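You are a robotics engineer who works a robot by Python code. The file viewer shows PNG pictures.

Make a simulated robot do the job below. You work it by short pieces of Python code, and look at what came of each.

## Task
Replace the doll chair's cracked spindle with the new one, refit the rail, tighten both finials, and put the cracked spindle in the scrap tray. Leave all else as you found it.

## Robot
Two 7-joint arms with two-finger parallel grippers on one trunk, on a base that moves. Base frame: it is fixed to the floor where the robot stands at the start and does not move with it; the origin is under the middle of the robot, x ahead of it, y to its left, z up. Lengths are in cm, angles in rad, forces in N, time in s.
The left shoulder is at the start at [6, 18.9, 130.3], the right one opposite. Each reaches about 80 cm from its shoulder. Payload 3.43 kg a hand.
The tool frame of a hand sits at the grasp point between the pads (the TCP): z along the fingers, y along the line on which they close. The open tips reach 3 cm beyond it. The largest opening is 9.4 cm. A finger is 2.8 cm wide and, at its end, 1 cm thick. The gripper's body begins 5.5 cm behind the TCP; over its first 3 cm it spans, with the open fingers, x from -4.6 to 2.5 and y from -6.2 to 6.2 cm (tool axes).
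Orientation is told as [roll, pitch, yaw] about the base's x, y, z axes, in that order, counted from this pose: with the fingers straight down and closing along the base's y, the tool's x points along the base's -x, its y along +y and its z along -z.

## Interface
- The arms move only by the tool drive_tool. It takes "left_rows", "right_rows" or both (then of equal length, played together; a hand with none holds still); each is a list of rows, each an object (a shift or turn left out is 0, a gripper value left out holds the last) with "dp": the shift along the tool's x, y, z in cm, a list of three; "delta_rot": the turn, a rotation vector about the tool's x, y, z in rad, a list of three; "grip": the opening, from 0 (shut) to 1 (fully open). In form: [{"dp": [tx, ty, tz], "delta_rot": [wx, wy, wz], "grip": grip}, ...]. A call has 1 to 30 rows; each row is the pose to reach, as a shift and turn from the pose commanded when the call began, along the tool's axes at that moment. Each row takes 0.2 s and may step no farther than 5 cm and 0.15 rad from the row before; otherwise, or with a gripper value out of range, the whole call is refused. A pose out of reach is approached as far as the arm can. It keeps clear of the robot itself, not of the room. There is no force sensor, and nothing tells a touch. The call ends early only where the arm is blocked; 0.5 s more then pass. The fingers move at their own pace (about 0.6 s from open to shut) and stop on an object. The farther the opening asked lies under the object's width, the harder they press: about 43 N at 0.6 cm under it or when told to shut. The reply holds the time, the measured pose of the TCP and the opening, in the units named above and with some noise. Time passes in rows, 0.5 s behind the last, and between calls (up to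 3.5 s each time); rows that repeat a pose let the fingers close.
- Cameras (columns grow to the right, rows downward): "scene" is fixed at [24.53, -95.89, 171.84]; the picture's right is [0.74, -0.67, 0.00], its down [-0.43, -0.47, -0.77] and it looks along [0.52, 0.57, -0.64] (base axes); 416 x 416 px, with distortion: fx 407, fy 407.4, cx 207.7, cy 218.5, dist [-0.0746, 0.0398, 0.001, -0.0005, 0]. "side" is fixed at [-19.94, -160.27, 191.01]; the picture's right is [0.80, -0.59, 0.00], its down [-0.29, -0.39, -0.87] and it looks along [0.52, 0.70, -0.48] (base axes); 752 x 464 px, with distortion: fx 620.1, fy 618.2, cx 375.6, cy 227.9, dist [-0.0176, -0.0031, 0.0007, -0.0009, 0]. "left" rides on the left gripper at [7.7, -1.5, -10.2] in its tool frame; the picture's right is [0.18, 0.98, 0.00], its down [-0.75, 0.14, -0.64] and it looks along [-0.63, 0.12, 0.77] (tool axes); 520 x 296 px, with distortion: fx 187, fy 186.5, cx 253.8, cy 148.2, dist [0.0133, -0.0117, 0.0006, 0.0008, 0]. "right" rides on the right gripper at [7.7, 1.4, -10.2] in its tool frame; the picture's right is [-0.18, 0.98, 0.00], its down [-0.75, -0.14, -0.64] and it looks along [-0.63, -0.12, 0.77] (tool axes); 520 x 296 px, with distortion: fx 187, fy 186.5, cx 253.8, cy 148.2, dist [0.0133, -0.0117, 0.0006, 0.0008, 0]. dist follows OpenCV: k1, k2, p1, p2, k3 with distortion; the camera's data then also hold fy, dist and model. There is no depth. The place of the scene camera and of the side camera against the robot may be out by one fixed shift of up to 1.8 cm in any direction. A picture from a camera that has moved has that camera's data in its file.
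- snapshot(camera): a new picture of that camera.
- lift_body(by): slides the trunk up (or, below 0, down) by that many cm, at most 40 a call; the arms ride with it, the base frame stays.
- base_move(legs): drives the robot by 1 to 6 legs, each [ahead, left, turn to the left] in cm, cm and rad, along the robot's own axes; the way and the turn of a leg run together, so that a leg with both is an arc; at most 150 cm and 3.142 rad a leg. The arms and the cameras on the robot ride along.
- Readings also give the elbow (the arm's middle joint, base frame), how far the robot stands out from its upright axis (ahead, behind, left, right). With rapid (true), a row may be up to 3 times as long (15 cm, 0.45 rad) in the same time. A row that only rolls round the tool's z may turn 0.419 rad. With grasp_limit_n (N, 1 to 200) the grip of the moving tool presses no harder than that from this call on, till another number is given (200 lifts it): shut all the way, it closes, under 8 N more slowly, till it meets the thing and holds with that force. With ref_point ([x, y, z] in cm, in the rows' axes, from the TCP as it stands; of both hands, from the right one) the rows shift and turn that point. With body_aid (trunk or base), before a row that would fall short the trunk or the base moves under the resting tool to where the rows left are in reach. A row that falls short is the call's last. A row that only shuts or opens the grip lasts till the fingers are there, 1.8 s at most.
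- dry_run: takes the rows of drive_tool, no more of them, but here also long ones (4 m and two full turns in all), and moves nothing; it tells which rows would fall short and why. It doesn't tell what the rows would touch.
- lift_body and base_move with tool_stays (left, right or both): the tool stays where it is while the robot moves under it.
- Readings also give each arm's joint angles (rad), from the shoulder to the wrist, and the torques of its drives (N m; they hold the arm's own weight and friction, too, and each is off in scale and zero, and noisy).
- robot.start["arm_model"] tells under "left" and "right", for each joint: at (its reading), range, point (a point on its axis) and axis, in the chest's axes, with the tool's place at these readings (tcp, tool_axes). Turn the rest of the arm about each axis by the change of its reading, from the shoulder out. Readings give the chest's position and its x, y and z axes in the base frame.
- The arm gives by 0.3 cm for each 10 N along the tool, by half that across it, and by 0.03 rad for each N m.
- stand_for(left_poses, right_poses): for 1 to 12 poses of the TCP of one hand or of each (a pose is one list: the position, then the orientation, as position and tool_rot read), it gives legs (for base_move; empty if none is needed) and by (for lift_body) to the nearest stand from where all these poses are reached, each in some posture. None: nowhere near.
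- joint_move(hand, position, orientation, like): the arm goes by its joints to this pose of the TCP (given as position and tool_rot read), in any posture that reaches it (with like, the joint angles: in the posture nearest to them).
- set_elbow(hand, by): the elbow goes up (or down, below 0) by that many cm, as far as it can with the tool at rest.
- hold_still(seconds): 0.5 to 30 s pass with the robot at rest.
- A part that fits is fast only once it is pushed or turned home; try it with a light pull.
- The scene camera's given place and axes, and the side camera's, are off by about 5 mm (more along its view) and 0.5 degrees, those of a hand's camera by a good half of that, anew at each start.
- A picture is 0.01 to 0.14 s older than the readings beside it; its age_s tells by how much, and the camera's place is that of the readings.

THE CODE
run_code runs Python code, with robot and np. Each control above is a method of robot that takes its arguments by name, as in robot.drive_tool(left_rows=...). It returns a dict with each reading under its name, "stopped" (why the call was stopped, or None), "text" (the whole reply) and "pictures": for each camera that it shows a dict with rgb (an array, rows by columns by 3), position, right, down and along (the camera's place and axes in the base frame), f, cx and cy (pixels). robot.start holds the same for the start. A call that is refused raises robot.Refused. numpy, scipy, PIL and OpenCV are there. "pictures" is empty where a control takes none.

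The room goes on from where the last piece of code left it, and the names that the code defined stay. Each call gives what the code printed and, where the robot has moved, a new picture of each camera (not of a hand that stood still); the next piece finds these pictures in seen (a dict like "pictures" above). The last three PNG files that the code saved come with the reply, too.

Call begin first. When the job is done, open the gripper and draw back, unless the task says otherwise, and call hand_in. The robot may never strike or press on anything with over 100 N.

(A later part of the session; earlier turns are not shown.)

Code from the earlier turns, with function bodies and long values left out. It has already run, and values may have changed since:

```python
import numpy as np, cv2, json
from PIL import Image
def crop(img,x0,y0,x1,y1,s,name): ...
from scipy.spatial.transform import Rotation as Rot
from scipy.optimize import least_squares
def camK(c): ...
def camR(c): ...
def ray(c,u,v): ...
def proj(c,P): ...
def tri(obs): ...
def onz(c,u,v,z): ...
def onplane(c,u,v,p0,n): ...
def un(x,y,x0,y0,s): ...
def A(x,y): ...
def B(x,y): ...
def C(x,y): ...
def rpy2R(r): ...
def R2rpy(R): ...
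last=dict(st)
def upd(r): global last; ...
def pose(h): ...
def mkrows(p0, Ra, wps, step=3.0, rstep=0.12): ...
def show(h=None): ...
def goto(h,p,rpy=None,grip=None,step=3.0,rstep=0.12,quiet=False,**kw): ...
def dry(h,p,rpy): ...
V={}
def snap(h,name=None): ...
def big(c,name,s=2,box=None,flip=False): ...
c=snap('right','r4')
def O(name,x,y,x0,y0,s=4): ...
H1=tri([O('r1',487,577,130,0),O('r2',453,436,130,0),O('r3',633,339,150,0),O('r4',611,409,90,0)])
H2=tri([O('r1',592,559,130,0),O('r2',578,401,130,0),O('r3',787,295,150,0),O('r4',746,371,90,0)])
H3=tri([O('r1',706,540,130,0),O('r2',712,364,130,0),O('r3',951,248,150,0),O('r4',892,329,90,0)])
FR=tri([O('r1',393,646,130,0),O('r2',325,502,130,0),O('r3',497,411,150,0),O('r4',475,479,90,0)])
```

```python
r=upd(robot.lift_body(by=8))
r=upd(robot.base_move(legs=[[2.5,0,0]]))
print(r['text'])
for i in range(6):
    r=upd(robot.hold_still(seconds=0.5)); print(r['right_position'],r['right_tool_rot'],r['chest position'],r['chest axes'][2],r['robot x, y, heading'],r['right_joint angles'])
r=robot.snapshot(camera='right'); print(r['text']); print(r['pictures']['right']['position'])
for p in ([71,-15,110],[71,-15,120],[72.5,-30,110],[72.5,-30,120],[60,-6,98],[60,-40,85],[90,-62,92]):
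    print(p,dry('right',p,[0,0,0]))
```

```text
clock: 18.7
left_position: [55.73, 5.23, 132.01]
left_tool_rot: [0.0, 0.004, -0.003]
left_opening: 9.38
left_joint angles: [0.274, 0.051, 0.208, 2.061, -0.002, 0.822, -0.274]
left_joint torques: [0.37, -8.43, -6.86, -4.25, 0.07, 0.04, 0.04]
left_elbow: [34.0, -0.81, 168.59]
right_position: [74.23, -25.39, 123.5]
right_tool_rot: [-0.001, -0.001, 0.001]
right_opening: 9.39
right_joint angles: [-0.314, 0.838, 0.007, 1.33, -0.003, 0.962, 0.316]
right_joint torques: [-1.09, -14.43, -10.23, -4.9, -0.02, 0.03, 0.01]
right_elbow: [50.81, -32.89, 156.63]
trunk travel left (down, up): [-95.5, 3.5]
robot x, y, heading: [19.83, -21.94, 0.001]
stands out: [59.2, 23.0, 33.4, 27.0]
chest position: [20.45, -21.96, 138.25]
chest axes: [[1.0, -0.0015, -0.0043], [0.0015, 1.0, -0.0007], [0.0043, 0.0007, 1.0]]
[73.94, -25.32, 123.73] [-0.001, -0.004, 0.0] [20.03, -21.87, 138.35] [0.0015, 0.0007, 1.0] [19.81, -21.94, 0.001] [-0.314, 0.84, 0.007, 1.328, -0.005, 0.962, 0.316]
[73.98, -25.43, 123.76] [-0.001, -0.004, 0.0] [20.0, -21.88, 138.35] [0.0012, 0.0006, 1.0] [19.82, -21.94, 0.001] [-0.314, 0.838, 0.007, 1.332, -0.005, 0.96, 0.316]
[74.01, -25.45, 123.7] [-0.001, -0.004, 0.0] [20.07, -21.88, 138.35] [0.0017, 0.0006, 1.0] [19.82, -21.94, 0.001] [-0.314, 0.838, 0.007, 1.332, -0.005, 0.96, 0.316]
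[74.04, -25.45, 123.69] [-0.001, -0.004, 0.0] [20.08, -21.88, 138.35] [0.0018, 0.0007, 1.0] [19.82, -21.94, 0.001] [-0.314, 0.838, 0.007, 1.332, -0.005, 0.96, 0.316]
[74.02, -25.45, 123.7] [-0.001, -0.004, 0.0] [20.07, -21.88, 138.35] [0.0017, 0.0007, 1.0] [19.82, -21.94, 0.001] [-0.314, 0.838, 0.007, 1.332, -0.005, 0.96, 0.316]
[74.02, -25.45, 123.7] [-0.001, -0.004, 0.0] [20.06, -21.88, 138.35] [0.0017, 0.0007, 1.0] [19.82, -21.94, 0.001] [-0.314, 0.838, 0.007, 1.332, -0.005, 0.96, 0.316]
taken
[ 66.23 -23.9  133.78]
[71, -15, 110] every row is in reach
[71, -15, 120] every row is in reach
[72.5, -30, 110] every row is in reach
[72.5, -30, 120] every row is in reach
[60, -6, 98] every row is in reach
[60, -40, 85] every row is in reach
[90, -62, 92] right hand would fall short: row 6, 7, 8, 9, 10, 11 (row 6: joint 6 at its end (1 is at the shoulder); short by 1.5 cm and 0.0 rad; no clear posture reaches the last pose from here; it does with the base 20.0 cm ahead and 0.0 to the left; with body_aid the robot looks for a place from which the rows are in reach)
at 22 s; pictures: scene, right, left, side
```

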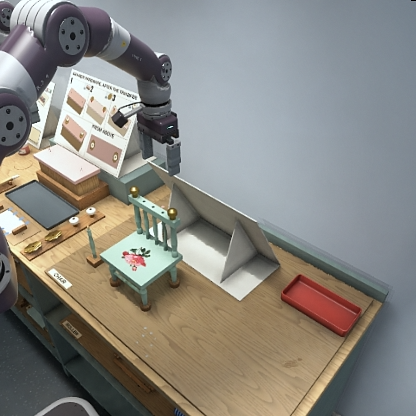

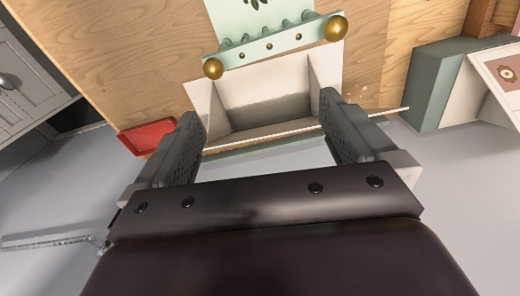

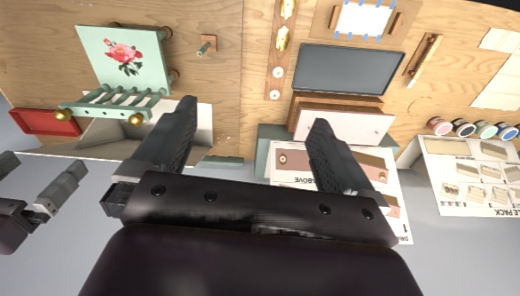

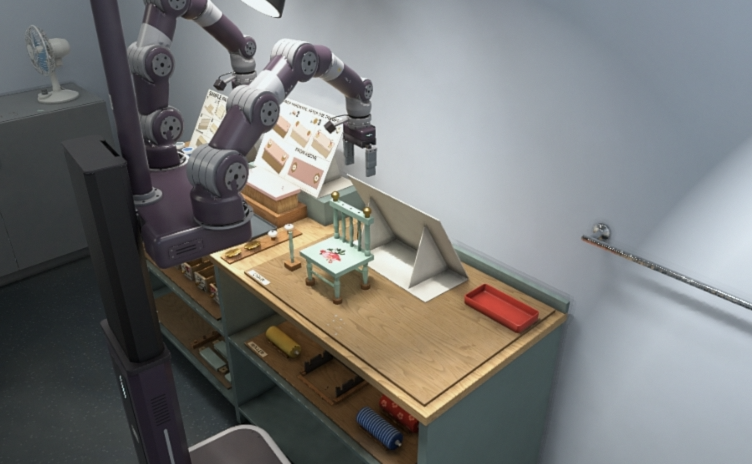

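```python
def settle(t=1.0): return upd(robot.hold_still(seconds=t))
def view(h,name,p,rpy,**kw):
    r=goto(h,p,rpy,quiet=True,**kw); 
    if 'short' in r['text'] : print([l for l in r['text'].split('\n') if 'short' in l])
    settle(1.0); c=snap(h,name); print(name,last[h+'_position'],last[h+'_tool_rot'],'q7',last[h+'_joint angles'][5:]); return c
def sheet(names,fn,s=1,cols=2):
    ims=[cv2.resize(V[n]['rgb'],None,fx=s,fy=s,interpolation=cv2.INTER_CUBIC) for n in names]
    while len(ims)%cols: ims.append(np.zeros_like(ims[0]))
    Image.fromarray(np.vstack([np.hstack(ims[i:i+cols]) for i in range(0,len(ims),cols)])).save(fn)
view('right','c0',[73,-24,120],[0,0,0])
view('right','c1',[72,-23.5,114.5],[0,0,0])
view('right','c2',[71,-17,114.5],[0,0,0.1])
view('right','c3',[72.5,-30,114.5],[0,0,0.1])
view('right','c4',[72,-26,115],[0,0,1.6])
view('right','c5',[72,-19,115],[0,0,1.6])
view('right','c6',[71,-23,116],[0,0,3.1])
view('right','c7',[72,-23,116],[0,0,0.8])
view('right','c8',[72,-23,116],[0,0,-0.7])
view('right','c9',[72,-21,115],[0,0,-1.5])
view('right','c10',[72,-28,115],[0,0,-1.5])
goto('right',[70,-25,118],[0,0,0])
sheet(['c0','c1','c2','c3','c4','c5'],'a.png');sheet(['c6','c7','c8','c9','c10'],'b.png')
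```

```text
c0 [73.05, -23.86, 120.18] [-0.001, -0.004, 0.0] q7 [0.866, 0.351]
c1 [71.86, -23.57, 114.25] [0.004, 0.004, -0.001] q7 [0.73, 0.354]
c2 [71.02, -17.01, 114.46] [-0.002, -0.004, 0.097] q7 [0.794, 0.396]
c3 [72.73, -30.09, 114.62] [-0.001, 0.003, 0.105] q7 [0.705, 0.124]
c4 [71.72, -25.85, 114.87] [-0.002, 0.002, 1.602] q7 [0.717, -1.279]
c5 [71.99, -19.03, 115.04] [0.006, 0.002, 1.598] q7 [0.824, -1.159]
c6 [71.25, -22.98, 116.07] [-0.006, 0.004, 3.1] q7 [0.745, -2.731]
c7 [71.71, -22.9, 115.95] [-0.002, 0.004, 0.796] q7 [0.78, -0.422]
c8 [72.19, -23.16, 116.01] [0.005, 0.005, -0.695] q7 [0.784, 1.054]
c9 [71.93, -20.89, 114.96] [-0.002, -0.005, -1.499] q7 [0.799, 1.913]
c10 [72.0, -28.1, 115.1] [0.001, 0.001, -1.5] q7 [0.717, 1.768]
right [70.07, -24.97, 117.83] [-0.004, -0.002, -0.004] op 9.39 q [-0.349, 0.726, 0.265, 1.403, -0.007, 0.745, 0.356] tq [-0.27, -12.9, -10.12, -4.36, 0.02, 0.08, 0.01]
at 57 s; pictures: scene, right, side, a.png, b.png
```

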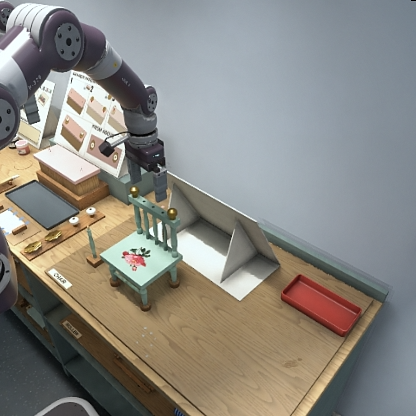

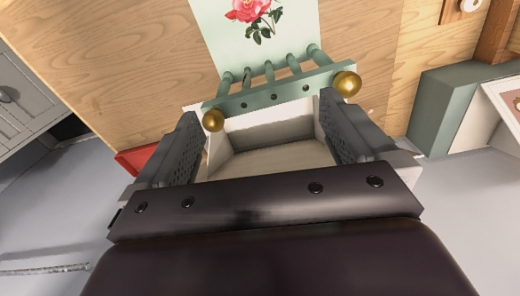

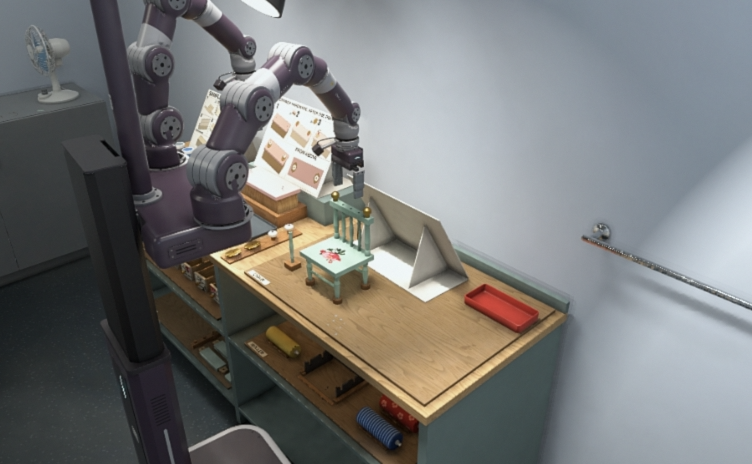

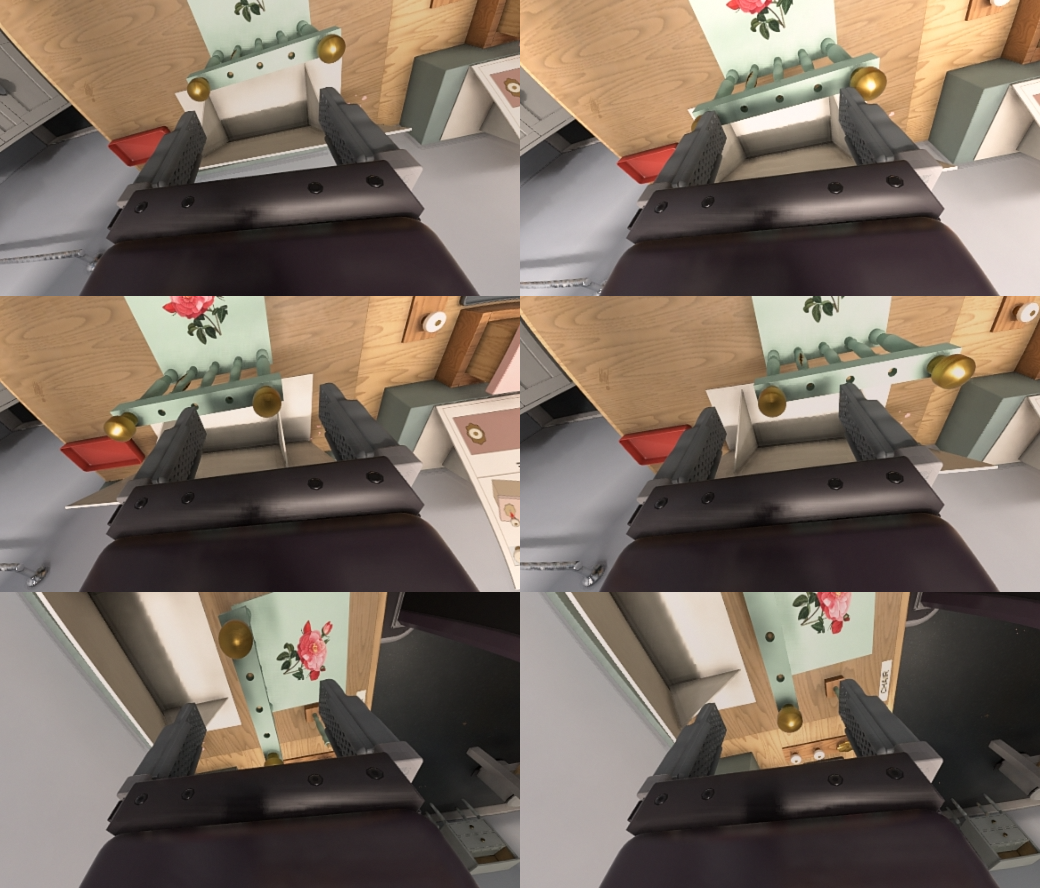

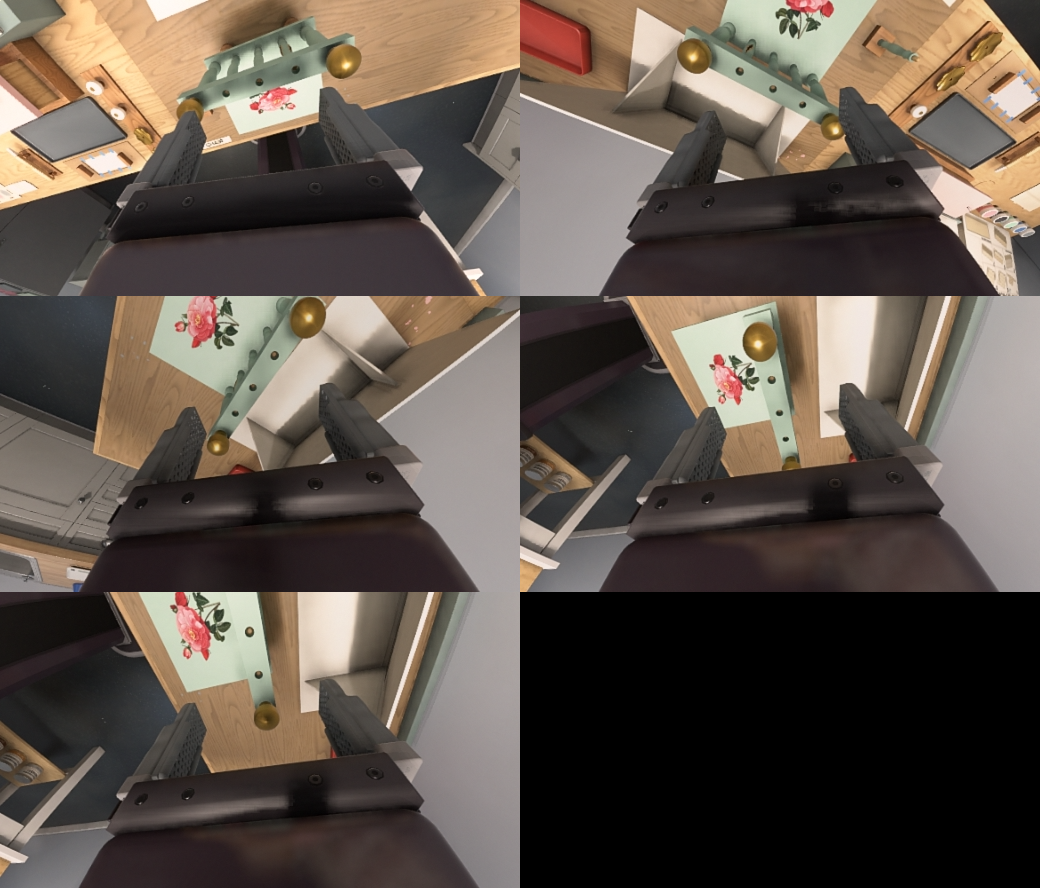

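```python
from scipy.ndimage import map_coordinates, gaussian_filter
def rect(c,p0,e1,e2,w,h,res):
    # image: columns along e1, rows along e2, centred on p0; res cm/px
    a=(np.arange(int(w/res))+.5)*res-w/2; b=(np.arange(int(h/res))+.5)*res-h/2
    aa,bb=np.meshgrid(a,b); P=np.array(p0,float)+aa[...,None]*np.array(e1,float)+bb[...,None]*np.array(e2,float)
    uv=projf(c,P.reshape(-1,3)).reshape(len(b),len(a),2).astype(np.float32)
    return cv2.remap(c['rgb'],uv[...,0],uv[...,1],cv2.INTER_CUBIC)
def projf(c,P):
    q=(np.atleast_2d(P)-c['position'])@camR(c).T; z=np.where(q[:,2]>0.1,q[:,2],0.1)
    x=q[:,0]/z;y=q[:,1]/z;k1,k2,p1,p2,k3=c['dist'];r2=np.minimum(x*x+y*y,4.0);f=1+k1*r2+k2*r2*r2+k3*r2**3
    xd=x*f+2*p1*x*y+p2*(r2+2*x*x);yd=y*f+p1*(r2+2*y*y)+2*p2*x*y
    return np.stack([c['f']*xd+c['cx'],c['fy']*yd+c['cy']],1)
def samp(img,uv): return map_coordinates(img,[uv[:,1],uv[:,0]],order=1,mode='nearest')
def fithole(c,P,r=0.33,rng=0.6):
    g=c['rgb'].astype(float)[...,1]
    th=np.linspace(0,2*np.pi,32,endpoint=False); circ=np.stack([np.cos(th),np.sin(th),0*th],1)
    def sc(d):
        Q=np.array(P)+[d[0],d[1],0]
        i=samp(g,projf(c,Q+circ*(r-0.07))); o=samp(g,projf(c,Q+circ*(r+0.07)))
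        return np.mean(np.sqrt(np.maximum((o-i)/(o+10),0)))
    best=max(((sc((a,b)),a,b) for a in np.arange(-rng,rng,0.05) for b in np.arange(-rng,rng,0.05)))
    best=max(((sc((a,b)),a,b) for a in best[1]+np.arange(-.06,.061,0.01) for b in best[2]+np.arange(-.06,.061,0.01)))
    Q=np.array(P)+[best[1],best[2],0]; return Q,best[0],projf(c,Q)[0]
Hs=[H1[0],H2[0],H3[0]]
names=['c%d'%i for i in range(11)]
obs=[];tiles=[]
for n in names:
    c=V[n];row=[]
    for j,H in enumerate(Hs):
        uv=projf(c,H)[0]; im=rect(c,H,[0,-1,0],[-1,0,0],2,2,0.02)
        if 5<uv[1]<290:
            Q,s,uv=fithole(c,H); print(n,j,(Q-H)[:2],round(s,2)); obs.append((n,j,uv,s))
            d=Q-H; cv2.circle(im,(int((-d[1]+1)/0.02*16),int((-d[0]+1)/0.02*16)),int(0.33/0.02*16),(255,0,0),1,cv2.LINE_AA,4)
        row.append(im)
    tiles.append(np.vstack(row))
Image.fromarray(np.hstack(tiles)).save('a.png')
```

```text
c0 0 [0.07 0.09] 0.65
c0 1 [0.06 0.12] 0.63
c0 2 [0.12 0.16] 0.65
c1 0 [-0.01  0.02] 0.7
c1 1 [-0.01  0.03] 0.67
c1 2 [0.01 0.02] 0.66
c2 0 [0.07 0.03] 0.75
c2 1 [0.09 0.06] 0.51
c2 2 [0.05 0.06] 0.63
c3 0 [-0.03  0.02] 0.67
c3 1 [-0.05  0.02] 0.62
c3 2 [0.02 0.05] 0.7
c4 0 [-0.24 -0.59] 0.69
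c4 1 [-0.22 -0.55] 0.67
c4 2 [-0.19 -0.59] 0.72
c5 1 [-0.14 -0.45] 0.72
c5 2 [-0.12 -0.44] 0.69
c6 0 [ 0.47 -0.63] 0.66
c6 1 [ 0.54 -0.63] 0.64
c6 2 [ 0.56 -0.62] 0.64
c7 0 [-0.27 -0.14] 0.7
c7 1 [-0.27 -0.17] 0.64
c7 2 [-0.24 -0.16] 0.68
c8 0 [0.33 0.04] 0.69
c8 1 [0.34 0.04] 0.69
c8 2 [0.34 0.05] 0.71
c9 0 [ 0.61 -0.16] 0.72
c9 1 [ 0.61 -0.15] 0.7
c9 2 [ 0.61 -0.06] 0.64
c10 0 [ 0.32 -0.24] 0.72
c10 1 [ 0.34 -0.21] 0.75
at 57 s; pictures: a.png
```

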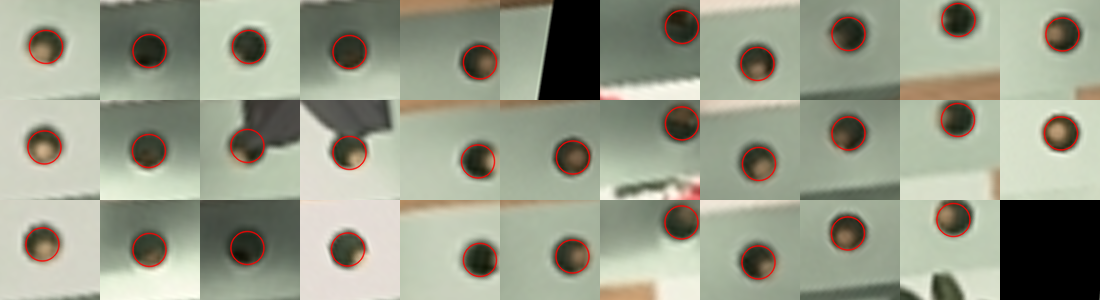

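```python
CAL={'left':np.zeros(6),'right':np.zeros(6)}
def corr(c,x):
    d=dict(c); Rc=camR(c); d['position']=np.array(c['position'])+Rc.T@x[:3]
    Rn=Rot.from_rotvec(x[3:6]).as_matrix().T@Rc
    d['right'],d['down'],d['along']=Rn; return d
def BA(obs,P0,prior=(0.3,0.006),x0=None,fixP={}):
    keys=[k for k in P0 if k not in fixP]; idx={k:i for i,k in enumerate(keys)}
    byv={}
    for n,j,uv,s in obs: byv.setdefault(n,[]).append((j,uv))
    def res(x):
        out=[]
        for n,l in byv.items():
            c=corr(V[n],x[:6]); P=np.array([fixP[j] if j in fixP else x[6+3*idx[j]:9+3*idx[j]] for j,_ in l])
            out.append(((projf(c,P)-np.array([u for _,u in l]))/0.4).ravel())
        out.append(x[:3]/prior[0]);out.append(x[3:6]/prior[1]); return np.concatenate(out)
    x=np.concatenate([np.zeros(6) if x0 is None else x0]+[P0[k] for k in keys])
    s=least_squares(res,x,loss='soft_l1'); r=res(s.x)[:-6]*0.4
    cov=np.linalg.pinv(s.jac.T@s.jac)
    print('cal',s.x[:6],'sd',np.sqrt(np.diag(cov))[:6],'rms',np.sqrt(np.mean(r**2)),'med',np.median(abs(r)))
    return s.x[:6],{k:s.x[6+3*idx[k]:9+3*idx[k]] for k in keys},r
obsH=[o for o in obs if o[3]>0.6]
x,P,r=BA(obsH,{j:Hs[j] for j in range(3)}); print(P)
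CAL['right']=x
# seat plane views
rows=[]
for z in (94.3,):
    rows.append(np.hstack([rect(corr(V[n],x),[64,-24,z],[0,-1,0],[-1,0,0],20,20,0.1) for n in ['c0','c1','c2','c4','c5']]))
    rows.append(np.hstack([rect(corr(V[n],x),[64,-24,z],[0,-1,0],[-1,0,0],20,20,0.1) for n in ['c6','c7','c8','c9','c10']]))
Image.fromarray(np.vstack(rows)).save('a.png')
```

```text
cal [ 0.016  0.179  0.036 -0.001 -0.019  0.   ] sd [0.111 0.217 0.253 0.004 0.006 0.003] rms 0.6543614233999124 med 0.3215078983395898
{0: array([ 72.265, -27.12 , 107.852]), 1: array([ 71.883, -23.496, 107.848]), 2: array([ 71.558, -19.88 , 107.802])}
at 57 s; pictures: a.png
```

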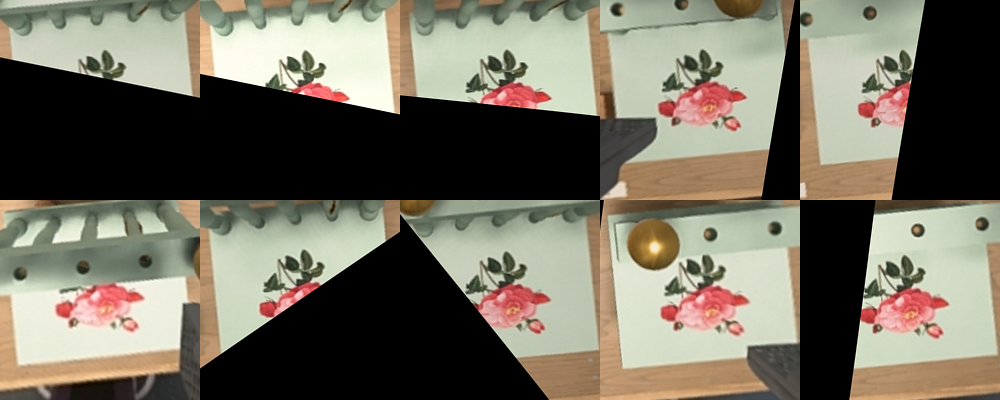

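```python
def gmask(h):
    m=np.ones((296,520),np.uint8)
    if h=='right':
        poly=[(60,296),(100,235),(112,190),(150,135),(186,105),(200,106),(212,138),(200,176),(320,162),(314,84),(338,82),(362,100),(425,160),(428,220),(490,296)]
    else:
        poly=[(70,296),(98,205),(108,175),(160,110),(186,90),(203,92),(200,168),(310,182),(300,146),(314,113),(332,116),(392,195),(402,245),(440,296)]
    cv2.fillPoly(m,[np.array(poly,np.int32)],0); m[:3]=0;m[-3:]=0;m[:,:3]=0;m[:,-3:]=0; return m
def planefeat(names,h,x,p0,w,hh,res,half,tag,rng=1.0,thr=0.85,maxc=40,maxd=60):
    e1=np.array([0,-1.,0]);e2=np.array([-1.,0,0]);p0=np.array(p0,float);I={};M={};cs={}
    for n in names:
        c=corr(V[n],x);cs[n]=c
        g=cv2.cvtColor(rect(c,p0,e1,e2,w,hh,res),cv2.COLOR_RGB2GRAY).astype(np.float32); g=np.log(g+20)
        I[n]=cv2.GaussianBlur(g,(0,0),1.0)-cv2.GaussianBlur(g,(0,0),8)
        cm=dict(c);cm['rgb']=gmask(h)*255; M[n]=cv2.erode((rect(cm,p0,e1,e2,w,hh,res)>250).astype(np.uint8),np.ones((2*half+5,2*half+5),np.uint8),borderValue=0)
    def w3(a,b): return p0+((a+.5)*res-w/2)*e1+((b+.5)*res-hh/2)*e2
    out=[];P0={};used=[];R=int(rng/res)
    for n in names:
        pts=cv2.goodFeaturesToTrack(I[n],maxc,0.02,half,mask=M[n],blockSize=half)
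        if pts is None: continue
        for a,b in pts[:,0].astype(int):
            if any(abs(a-u)<half and abs(b-v)<half for u,v in used): continue
            T=I[n][b-half:b+half+1,a-half:a+half+1]; l=[]
            for m in names:
                if not M[m][b,a] or np.linalg.norm(cs[m]['position']-w3(a,b))>maxd: continue
                y0,x0=max(0,b-half-R),max(0,a-half-R); W=I[m][y0:b+half+R+1,x0:a+half+R+1]
                cc=cv2.matchTemplate(W,T,cv2.TM_CCOEFF_NORMED); j,i=np.unravel_index(cc.argmax(),cc.shape)
                if cc[j,i]<thr or i in(0,cc.shape[1]-1) or j in(0,cc.shape[0]-1): continue
                Hs_=np.array([[cc[j,i+1]+cc[j,i-1]-2*cc[j,i],(cc[j+1,i+1]+cc[j-1,i-1]-cc[j+1,i-1]-cc[j-1,i+1])/4],[0,cc[j+1,i]+cc[j-1,i]-2*cc[j,i]]]);Hs_[1,0]=Hs_[0,1]
                ev=np.linalg.eigvalsh(-Hs_)
                if ev[0]<0.02: continue
                d=-np.linalg.solve(Hs_,[(cc[j,i+1]-cc[j,i-1])/2,(cc[j+1,i]-cc[j-1,i])/2])
                if abs(d).max()>1: continue
                l.append((m,projf(cs[m],w3(x0+half+i+d[0],y0+half+j+d[1]))[0],cc[j,i]))
            if len(l)>=3:
                k=tag+str(len(P0));P0[k]=w3(a,b);used.append((a,b));out+=[(m,k,uv,s) for m,uv,s in l]
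    print(tag,len(P0),len(out)); return out,P0
o1,p1=planefeat(names,'right',x,[63,-25,94.3],13,13,0.07,12,'seat')
o2,p2=planefeat(names,'right',x,[62,-20,82.3],80,36,0.13,10,'board',thr=0.8)
Pall={**{j:Hs[j] for j in range(3)},**p1,**p2}
oall=obsH+o1+o2
x2,P2,r=BA(oall,Pall,x0=x)
print({k:v for k,v in P2.items()})
```

```text
seat 28 156
board 4 14
cal [-0.211  0.232 -0.165 -0.001 -0.01   0.011] sd [0.033 0.237 0.282 0.002 0.001 0.002] rms 0.5154366865752363 med 0.22251339988385155
{0: array([ 72.247, -27.145, 107.869]), 1: array([ 71.883, -23.494, 107.881]), 2: array([ 71.556, -19.849, 107.857]), 'seat0': array([ 68.167, -23.752,  94.978]), 'seat1': array([ 67.283, -25.958,  94.822]), 'seat2': array([ 66.114, -23.942,  94.816]), 'seat3': array([ 67.84 , -22.88 ,  94.938]), 'seat4': array([ 66.939, -24.699,  94.839]), 'seat5': array([ 65.759, -25.444,  94.818]), 'seat6': array([ 66.657, -22.409,  94.884]), 'seat7': array([ 65.245, -20.704,  94.81 ]), 'seat8': array([ 65.179, -22.147,  94.897]), 'seat9': array([ 66.216, -21.466,  94.832]), 'seat10': array([ 65.317, -23.374,  94.875]), 'seat11': array([ 61.788, -26.56 ,  94.79 ]), 'seat12': array([ 61.439, -25.586,  94.799]), 'seat13': array([ 61.16 , -27.814,  94.801]), 'seat14': array([ 63.265, -21.735,  94.758]), 'seat15': array([ 64.158, -28.455,  94.789]), 'seat16': array([ 64.765, -24.429,  94.807]), 'seat17': array([ 63.113, -25.457,  94.799]), 'seat18': array([ 63.593, -27.204,  94.826]), 'seat19': array([ 63.121, -24.412,  94.794]), 'seat20': array([ 63.597, -26.296,  94.795]), 'seat21': array([ 61.964, -23.632,  94.769]), 'seat22': array([ 66.913, -23.579,  94.893]), 'seat23': array([ 61.587, -21.601,  94.798]), 'seat24': array([ 63.284, -20.22 ,  94.788]), 'seat25': array([ 64.006, -23.232,  94.773]), 'seat26':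 array([ 64.015, -20.614,  94.748]), 'seat27': array([ 63.713, -22.41 ,  94.744]), 'board0': array([77.89 ,  5.327, 82.28 ]), 'board1': array([75.911,  5.189, 81.314]), 'board2': array([74.767, 12.473, 82.21 ]), 'board3': array([61.914, -7.349, 84.013])}
at 57 s; pictures: none, as the robot has not moved
```

```python
def perview(obs,P,x):
    byv={}
    for n,j,uv,s in obs: byv.setdefault(n,[]).append((j,uv))
    for n,l in byv.items():
        c=corr(V[n],x); e=np.array([projf(c,P[j])[0]-u for j,u in l]); isH=np.array([not isinstance(j,str) for j,_ in l])
        print(n,len(l),'holes',e[isH].mean(0) if isH.any() else None,'other',np.median(e[~isH],0) if (~isH).any() else None, 'age',V[n]['age_s'])
perview(oall,P2,x2)
for n in names:
    c=V[n];p,R=c['tcp']; print(n,R.T@(c['position']-p),R.T@c['along'],R.T@c['right'])
```

```text
c0 6 holes [-0.887 -0.041] other [-0.788 -0.225] age 0.085
c1 14 holes [0.259 0.169] other [-0.027 -0.01 ] age 0.077
c2 18 holes [ 1.087 -0.009] other [0.168 0.102] age 0.101
c3 6 holes [-1.257 -0.744] other [-0.401 -0.625] age 0.073
c4 30 holes [0.089 0.264] other [0.103 0.051] age 0.072
c5 18 holes [-0.194  0.295] other [-0.453 -0.156] age 0.079
c6 17 holes [1.101 1.77 ] other [0.683 0.701] age 0.078
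c7 13 holes [-0.536  0.537] other [-0.35   0.028] age 0.071
c8 23 holes [-0.02 -0.23] other [-0.309 -0.212] age 0.087
c9 29 holes [-0.18  -0.162] other [-0.204  0.123] age 0.092
c10 26 holes [ 1.561 -0.125] other [ 1.227 -0.235] age 0.083
c0 [  7.759   1.41  -10.183] [-0.632 -0.119  0.766] [-0.185  0.983  0.001]
c1 [  7.802   1.363 -10.094] [-0.632 -0.12   0.766] [-0.185  0.983  0.002]
c2 [  7.771   1.473 -10.254] [-0.632 -0.12   0.766] [-0.184  0.983  0.002]
c3 [  7.862   1.439 -10.198] [-0.631 -0.12   0.767] [-0.183  0.983  0.003]
c4 [  7.866   1.525 -10.147] [-0.629 -0.12   0.768] [-0.186  0.983  0.001]
c5 [  7.796   1.434 -10.256] [-0.631 -0.115  0.767] [-0.182  0.983 -0.002]
c6 [  7.735   1.581 -10.119] [-0.63  -0.118  0.767] [-0.184  0.983  0.   ]
c7 [  7.776   1.391 -10.212] [-0.631 -0.117  0.767] [-0.184  0.983 -0.001]
c8 [  7.679   1.423 -10.045] [-0.633 -0.117  0.765] [-0.183  0.983 -0.001]
c9 [  7.644   1.586 -10.152] [-0.632 -0.119  0.766] [-0.185  0.983  0.   ]
c10 [  7.578   1.299 -10.241] [-0.631 -0.118  0.767] [-0.184  0.983 -0.   ]
at 57 s; pictures: none, as the robot has not moved
```

```python
CMD={};LOG={'left':[],'right':[]}
def resync(h): CMD[h]=pose(h); LOG[h]=[]
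resync('left');resync('right')
def path(h,wps,step=3.0,rstep=0.12,hold=0,**kw):
    p0,Ra=CMD[h]; wps=[(np.array(p,float),(rpy2R(R) if np.ndim(R)==1 else R),g) for p,R,g in wps]
    rows=mkrows(p0,Ra,wps,step,rstep); rows+= [rows[-1]]*hold
    absr=[(p0+Ra@np.array(r['dp']),Ra@Rot.from_rotvec(r['delta_rot']).as_matrix(),r.get('grip')) for r in rows]
    for i in range(0,len(absr),30):
        p0,Ra=CMD[h]; ch=absr[i:i+30]
        rr=[dict({'dp':(Ra.T@(p-p0)).tolist(),'delta_rot':Rot.from_matrix(Ra.T@R).as_rotvec().tolist()},**({} if g is None else {'grip':g})) for p,R,g in ch]
        r=upd(robot.drive_tool(**{h+'_rows':rr},**kw))
        extra=[l for l in r['text'].split('\n') if ('short' in l or 'block' in l or 'reach' in l or 'back' in l)]
        if r.get('stopped') or extra:
            print('!!',extra); settle(0.5); resync(h); return r
        CMD[h]=(ch[-1][0],ch[-1][1])
    return r
def mv(h,p,R=None,grip=None,**kw): return path(h,[(p,CMD[h][1] if R is None else R,grip)],**kw)
def err(h):
    p,R=pose(h); return p-CMD[h][0],Rot.from_matrix(R@CMD[h][1].T).as_rotvec()
def rep(h,tag=''):
    e=err(h); print(tag,h,'cmd',CMD[h][0],R2rpy(CMD[h][1]),'err',e[0],e[1],'op',last[h+'_opening'])
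def snap(h,name=None):
    r=robot.snapshot(camera=h); c=r['pictures'][h]
    if h in('left','right'): c['tcp']=pose(h); c['cmd']=CMD[h]; c['q']=last[h+'_joint angles']; c['chest']=(last['chest position'],last['chest axes'])
    if name: V[name]=c
    return c
def view(h,name,p,rpy,**kw):
    mv(h,p,rpy,**kw); settle(1.0); c=snap(h,name); LOG[h].append((CMD[h],pose(h))); rep(h,name); return c
pl=[(70,-24,116),(70,-26,116),(70,-24,116),(68,-24,116),(70,-24,116),(70,-24,119),(70,-24,116),(70,-22,116),(70,-24,116),(71,-24,116),(70,-24,116)]
for i,p in enumerate(pl): view('right','d%d'%i,p,[0,0,0.1])
```

```text
d0 right cmd [ 70. -24. 116.] [0.  0.  0.1] err [-0.07 -0.03  0.21] [0.004 0.001 0.003] op 9.39
d1 right cmd [ 70. -26. 116.] [0.  0.  0.1] err [0.05 0.03 0.11] [0.004 0.001 0.003] op 9.39
d2 right cmd [ 70. -24. 116.] [0.  0.  0.1] err [0.11 0.03 0.17] [0.004 0.001 0.003] op 9.39
d3 right cmd [ 68. -24. 116.] [0.  0.  0.1] err [ 0.14 -0.06  0.23] [0.004 0.001 0.003] op 9.39
d4 right cmd [ 70. -24. 116.] [0.  0.  0.1] err [ 0.1  -0.16  0.05] [0.004 0.001 0.003] op 9.39
d5 right cmd [ 70. -24. 119.] [0.  0.  0.1] err [-0.01 -0.25  0.07] [0.004 0.001 0.003] op 9.39
d6 right cmd [ 70. -24. 116.] [0.  0.  0.1] err [ 0.35 -0.18  0.18] [0.004 0.001 0.003] op 9.39
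d7 right cmd [ 70. -22. 116.] [0.  0.  0.1] err [ 0.06 -0.24  0.22] [0.004 0.001 0.003] op 9.39
d8 right cmd [ 70. -24. 116.] [0.  0.  0.1] err [ 0.04 -0.06  0.33] [0.004 0.001 0.003] op 9.39
d9 right cmd [ 71. -24. 116.] [0.  0.  0.1] err [-0.07  0.    0.25] [0.004 0.001 0.003] op 9.39
d10 right cmd [ 70. -24. 116.] [0.  0.  0.1] err [-0.06 -0.1   0.02] [0.004 0.001 0.003] op 9.39
at 77 s; pictures: scene, right, side
```

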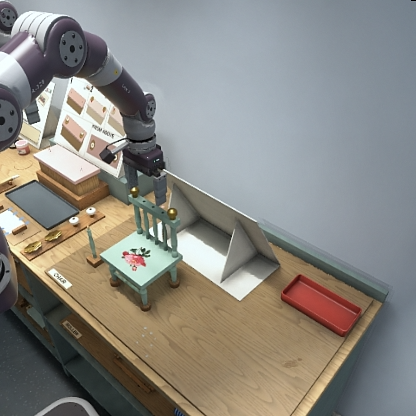

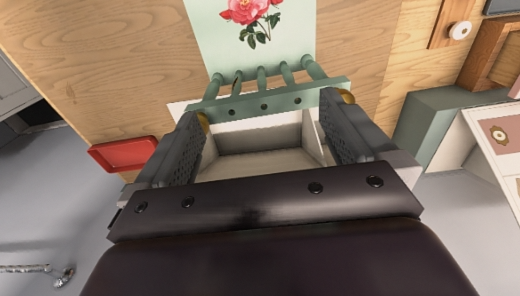

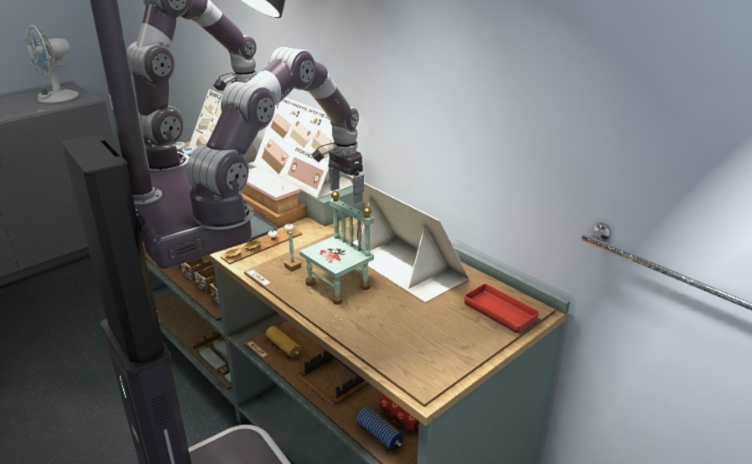

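```python
Hs=[P2[j] for j in range(3)]
for i in range(11):
    c=V['d%d'%i]; p,R=c['cmd']
    camcmd=p+R@np.array([7.7,1.4,-10.2])
    d=np.mean([fithole(corr(c,x2),H,rng=0.3)[0]-H for H in Hs],0)
    uv=np.mean([fithole(corr(c,x2),H,rng=0.3)[2] for H in Hs],0)
    print(i,p,'tcp-cmd',c['tcp'][0]-p,'cam-cmd',c['position']-camcmd,'holes seen off',d[:2],uv, R.T@c['along'],c['chest'][0])
```

```text
0 [ 70. -24. 116.] tcp-cmd [-0.07 -0.03  0.21] cam-cmd [-0.039 -0.024  0.14 ] holes seen off [0.17 0.  ] [263.663 107.06 ] [-0.631 -0.114  0.767] [20.11, -21.85, 138.32]
1 [ 70. -26. 116.] tcp-cmd [0.05 0.03 0.11] cam-cmd [-0.119 -0.084  0.12 ] holes seen off [0.033 0.013] [282.591 105.163] [-0.631 -0.114  0.768] [20.12, -21.86, 138.32]
2 [ 70. -24. 116.] tcp-cmd [0.11 0.03 0.17] cam-cmd [0.111 0.006 0.11 ] holes seen off [0.19 0.02] [263.408 106.008] [-0.632 -0.113  0.767] [20.12, -21.85, 138.32]
3 [ 68. -24. 116.] tcp-cmd [ 0.14 -0.06  0.23] cam-cmd [ 0.131 -0.104  0.13 ] holes seen off [0.153 0.017] [265.636 121.254] [-0.631 -0.115  0.768] [20.11, -21.85, 138.32]
4 [ 70. -24. 116.] tcp-cmd [ 0.1  -0.16  0.05] cam-cmd [ 0.061 -0.274  0.2  ] holes seen off [ 0.107 -0.133] [264.938 105.325] [-0.631 -0.116  0.767] [20.11, -21.85, 138.32]
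5 [ 70. -24. 119.] tcp-cmd [-0.01 -0.25  0.07] cam-cmd [ 0.041 -0.254  0.01 ] holes seen off [-0.06  -0.107] [263.652  93.723] [-0.63  -0.114  0.768] [20.12, -21.85, 138.32]
6 [ 70. -24. 116.] tcp-cmd [ 0.35 -0.18  0.18] cam-cmd [ 0.041 -0.104  0.15 ] holes seen off [-0.053 -0.007] [264.22  104.719] [-0.63  -0.114  0.768] [20.12, -21.85, 138.32]
7 [ 70. -22. 116.] tcp-cmd [ 0.06 -0.24  0.22] cam-cmd [ 0.041 -0.224  0.06 ] holes seen off [-0.1   -0.113] [246.027 106.555] [-0.63  -0.114  0.768] [20.12, -21.84, 138.32]
8 [ 70. -24. 116.] tcp-cmd [ 0.04 -0.06  0.33] cam-cmd [ 0.151 -0.124  0.12 ] holes seen off [ 0.147 -0.04 ] [264.031 105.487] [-0.631 -0.114  0.767] [20.12, -21.85, 138.32]
9 [ 71. -24. 116.] tcp-cmd [-0.07  0.    0.25] cam-cmd [-0.129 -0.154  0.2  ] holes seen off [-0.037 -0.13 ] [263.041  97.163] [-0.632 -0.114  0.766] [20.11, -21.85, 138.32]
10 [ 70. -24. 116.] tcp-cmd [-0.06 -0.1   0.02] cam-cmd [-0.049 -0.074  0.21 ] holes seen off [ 0.063 -0.01 ] [264.072 106.229] [-0.63  -0.114  0.768] [20.12, -21.85, 138.32]
at 77 s; pictures: none, as the robot has not moved
```

```python
from scipy.sparse import lil_matrix
def corrw(c,d):
    # world-frame correction of one view
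    e=dict(c); e['position']=np.array(c['position'])+d[:3]; Rn=camR(c)@Rot.from_rotvec(d[3:6]).as_matrix().T
    e['right'],e['down'],e['along']=Rn; return e
def BA2(obs,P0,hand,cal0,sp=0.08,sr=0.002,spx=0.3,fixP={}):
    keys=[k for k in P0 if k not in fixP]; idx={k:i for i,k in enumerate(keys)}
    byv={}
    for n,j,uv,s in obs: byv.setdefault(n,[]).append((j,uv))
    vs=list(byv); nv=len(vs); o=12+6*nv; ho={'left':0,'right':6}
    U={n:np.array([u for _,u in byv[n]]) for n in vs}
    def cam(x,i): return corrw(corr(V[vs[i]],x[ho[hand[vs[i]]]:ho[hand[vs[i]]]+6]),x[12+6*i:18+6*i])
    def res(x):
        out=[]
        for i,n in enumerate(vs):
            P=np.array([fixP[j] if j in fixP else x[o+3*idx[j]:o+3+3*idx[j]] for j,_ in byv[n]])
            e=((projf(cam(x,i),P)-U[n])/spx).ravel(); out.append(np.sign(e)*np.sqrt(4*(np.sqrt(1+e*e/2)-1)))
        out.append(x[:12]/np.tile([.25,.25,.25,.006,.006,.006],2)); out.append(x[12:o]/np.tile([sp]*3+[sr]*3,nv)); return np.concatenate(out)
    x=np.concatenate([cal0['left'],cal0['right'],np.zeros(6*nv)]+[P0[k] for k in keys])
    m=len(res(x)); Sp=lil_matrix((m,len(x)),dtype=int); r=0
    for i,n in enumerate(vs):
        for j,_ in byv[n]:
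            Sp[r:r+2,ho[hand[n]]:ho[hand[n]]+6]=1;Sp[r:r+2,12+6*i:18+6*i]=1
            if j not in fixP: Sp[r:r+2,o+3*idx[j]:o+3+3*idx[j]]=1
            r+=2
    for k in range(o): Sp[r+k,k]=1
    from scipy.optimize._numdiff import approx_derivative,group_columns
    Sp=Sp.tocsr(); gr=group_columns(Sp)
    for it in range(12):
        f=res(x); J=approx_derivative(res,x,method='2-point',f0=f,sparsity=(Sp,gr),abs_step=1e-6).toarray()
        N=J.T@J+1e-6*np.eye(len(x)); dx=-np.linalg.solve(N,J.T@f); x=x+dx
        if abs(dx).max()<1e-3: break
    f=res(x); sd=np.sqrt(np.diag(np.linalg.inv(N)))
    print('L',x[:6],sd[:6]);print('R',x[6:12],sd[6:12]);print('px rms',np.sqrt(np.mean(f[:r]**2))*spx,'view sd',x[12:o].reshape(-1,6).std(0),'it',it)
    return {'left':x[:6],'right':x[6:12]},{k:x[o+3*idx[k]:o+3+3*idx[k]] for k in keys},{n:cam(x,i) for i,n in enumerate(vs)}
namesR=names+['d%d'%i for i in range(11)]
def holeobs(nms,h,Hs,rng=0.4):
    out=[]
    for n in nms:
        c=corr(V[n],CAL[h])
        for j,H in enumerate(Hs):
            uv=projf(c,H)[0]
            if 5<uv[1]<290 and 5<uv[0]<515 and gmask(h)[int(uv[1]),int(uv[0])]:
                Q,s,uv=fithole(c,H,rng=rng)
                if s>0.58: out.append((n,j,uv,s))
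    return out
CAL['right']=x2
oh=holeobs(namesR,'right',Hs)
o1,p1=planefeat(namesR,'right',x2,[63,-25,94.8],13,13,0.07,12,'seat')
hand={n:'right' for n in namesR}
cal,PP,CC=BA2(oh+o1,{**{j:Hs[j] for j in range(3)},**p1},hand,CAL)
CAL=cal; Hs=[PP[j] for j in range(3)]; print(Hs, np.mean([PP[k][2] for k in p1]))
```

```text
seat 33 353
L [0. 0. 0. 0. 0. 0.] [0.25  0.25  0.25  0.006 0.006 0.006]
R [-0.24   0.199  0.167  0.003 -0.005  0.004] [0.045 0.166 0.195 0.001 0.003 0.004]
px rms 0.058204819021548324 view sd [0.059 0.041 0.046 0.001 0.001 0.   ] it 4
[array([ 72.285, -27.088, 107.807]), array([ 71.91 , -23.494, 107.804]), array([ 71.546, -19.892, 107.805])] 94.7761517521116
at 77 s; pictures: none, as the robot has not moved
```

```python
def yel(c):
    f=c['rgb'].astype(float); return (f[...,0]-f[...,2])/(f.sum(2)+30)
def sphere_outline(c,P,r,n=48):
    d=np.array(P)-c['position'];L=np.linalg.norm(d);d/=L
    a=np.cross(d,[0,0,1.]) if abs(d[2])<0.999 else np.array([1.,0,0]);a/=np.linalg.norm(a);b=np.cross(d,a)
    th=np.linspace(0,2*np.pi,n,endpoint=False); rr=r*L/np.sqrt(L*L-r*r)
    return projf(c,np.array(P)+rr*(np.cos(th)[:,None]*a+np.sin(th)[:,None]*b))
def fitsphere(cs,P,r,fixr=False):
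    Y=[gaussian_filter(yel(c),0.6) for c in cs]
    def sc(x):
        t=0
        for c,y in zip(cs,Y):
            rr=r if fixr else x[3]
            i=samp(y,sphere_outline(c,x[:3],rr-0.09));o=samp(y,sphere_outline(c,x[:3],rr+0.09)); t+=np.mean(np.clip(i-o,-0.02,0.15))
        return -t/len(cs)
    from scipy.optimize import minimize
    x=np.r_[P,r]
    for s_ in (0.3,0.1):
        s=minimize(sc,x,method='Nelder-Mead',options=dict(initial_simplex=np.vstack([x,x+s_*np.eye(4)]),xatol=0.003,fatol=1e-6,maxiter=600)); x=s.x
    return s.x,-s.fun
u=(Hs[2]-Hs[0]);u[2]=0;sp_=np.linalg.norm(u)/2;u/=np.linalg.norm(u);print('spacing',sp_,'u',u,'yaw',np.arctan2(-u[0],u[1]))
fR=fitsphere([CC[n] for n in ['c0','c3','c4','c6','c7','c8','c10']],Hs[1]-2*sp_*u+[0,0,1.9],1.25);print(fR, Hs[1]-2*sp_*u)
fL=fitsphere([CC[n] for n in ['c0','c1','c2','c3','c5','c8','c9']],Hs[1]+2*sp_*u+[0,0,1.9],1.25);print(fL, Hs[1]+2*sp_*u)
def overlay(c,pts,box,s=6):
    x0,y0,x1,y1=[int(v) for v in box]; im=np.zeros((y1-y0,x1-x0,3),np.uint8)
    H,W=c['rgb'].shape[:2]; a0,b0,a1,b1=max(x0,0),max(y0,0),min(x1,W),min(y1,H); im[b0-y0:b1-y0,a0-x0:a1-x0]=c['rgb'][b0:b1,a0:a1]
    im=cv2.resize(im,None,fx=s,fy=s,interpolation=cv2.INTER_CUBIC)
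    for p in pts: cv2.circle(im,(int(round((p[0]-x0+.5)*s-.5)),int(round((p[1]-y0+.5)*s-.5))),1,(255,0,0),-1)
    return im
T=[]
for f,ns in((fR,['c0','c3','c4','c6']),(fL,['c0','c2','c5','c9'])):
    row=[]
    for n in ns:
        m=projf(CC[n],f[0][:3])[0].astype(int); row.append(overlay(CC[n],sphere_outline(CC[n],f[0][:3],f[0][3]),(m[0]-25,m[1]-25,m[0]+25,m[1]+25),5))
    T.append(np.hstack(row))
Image.fromarray(np.vstack(T)).save('a.png')
```

```text
spacing 3.6171156375882663 u [-0.102  0.995  0.   ] yaw 0.10230576730978892
(array([ 72.643, -30.683, 109.746,   1.232]), np.float64(0.10603924090958192)) [ 72.648 -30.691 107.804]
(array([ 71.178, -16.271, 109.707,   1.231]), np.float64(0.11423009427877949)) [ 71.171 -16.298 107.804]
at 77 s; pictures: a.png
```

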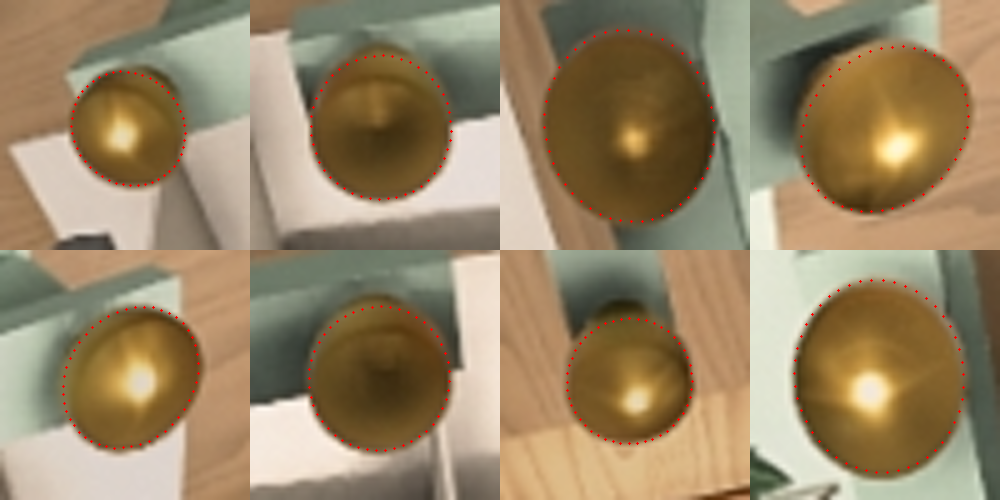

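```python
YAW=0.1023
FIN={'R':np.array([72.645,-30.687,109.73]),'L':np.array([71.175,-16.285,109.73])}
def recenter(h):
    # re-estimate the commanded pose from the logged readings
    if len(LOG[h])<2: return
    dR=Rot.from_rotvec(np.mean([Rot.from_matrix(m[1]@c[1].T).as_rotvec() for c,m in LOG[h]],0)).as_matrix()
    pc=np.mean([c[0] for c,m in LOG[h]],0);pm=np.mean([m[0] for c,m in LOG[h]],0)
    T=lambda c:(pm+dR@(c[0]-pc),dR@c[1])
    CMD[h]=T(CMD[h]); LOG[h]=[(T(c),m) for c,m in LOG[h]]; print('recenter',h,pm-pc,Rot.from_matrix(dR).as_rotvec())
mv('right',[58,-52,122],[0,0,0]); settle(); LOG['right'].append((CMD['right'],pose('right')));rep('right')
resync('left')
mv('left',[62,-8,122],[0,0,0])
view('left','e0',[70,-22,119],[0,0,0])
view('left','e1',[72,-23.5,115],[0,0,0.1])
view('left','e2',[71,-17,115],[0,0,-0.7])
view('left','e3',[72,-21,115],[0,0,-1.5])
view('left','e4',[72,-27,115],[0,0,-1.5])
view('left','e5',[71,-23,116],[0,0,-2.9])
view('left','e6',[72,-23,116],[0,0,-2.2])
view('left','e7',[72,-23,116],[0,0,0.8])
view('left','e8',[72,-25,115],[0,0,1.6])
view('left','e9',[72,-19,115],[0,0,1.7])
view('left','e10',[68,-22,116],[0,0,0])
namesL=['e%d'%i for i in range(11)]
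sheet(namesL[:6],'a.png');sheet(namesL[6:],'b.png')
```

```text
right cmd [ 58. -52. 122.] [-0.  0.  0.] err [-0.11 -0.15  0.02] [-0.     0.001  0.003] op 9.39
e0 left cmd [ 70. -22. 119.] [0. 0. 0.] err [-0.08 -0.04  0.13] [ 0.001  0.004 -0.002] op 9.38
e1 left cmd [ 72.  -23.5 115. ] [0.  0.  0.1] err [0.15 0.11 0.11] [-0.     0.002 -0.004] op 9.38
e2 left cmd [ 71. -17. 115.] [ 0.   0.  -0.7] err [-0.14 -0.15  0.14] [ 0.004 -0.002  0.006] op 9.38
e3 left cmd [ 72. -21. 115.] [ 0.   0.  -1.5] err [ 0.   -0.09  0.21] [0.002 0.003 0.002] op 9.38
e4 left cmd [ 72. -27. 115.] [ 0.   0.  -1.5] err [-0.22 -0.05  0.24] [0.002 0.003 0.002] op 9.38
e5 left cmd [ 71. -23. 116.] [ 0.   0.  -2.9] err [-0.02 -0.14  0.02] [0.004 0.005 0.002] op 9.38
e6 left cmd [ 72. -23. 116.] [ 0.   0.  -2.2] err [-0.09 -0.02  0.26] [ 0.003  0.005 -0.   ] op 9.38
e7 left cmd [ 72. -23. 116.] [0.  0.  0.8] err [-0.11 -0.1   0.01] [ 0.001  0.006 -0.005] op 9.38
e8 left cmd [ 72. -25. 115.] [0.  0.  1.6] err [-0.16 -0.02  0.17] [0.003 0.002 0.002] op 9.38
e9 left cmd [ 72. -19. 115.] [0.  0.  1.7] err [0.   0.04 0.23] [0.003 0.003 0.   ] op 9.38
e10 left cmd [ 68. -22. 116.] [ 0.  0. -0.] err [-0.11 -0.12 -0.03] [0.003 0.004 0.005] op 9.38
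at 118 s; pictures: scene, right, left, side, a.png, b.png
```

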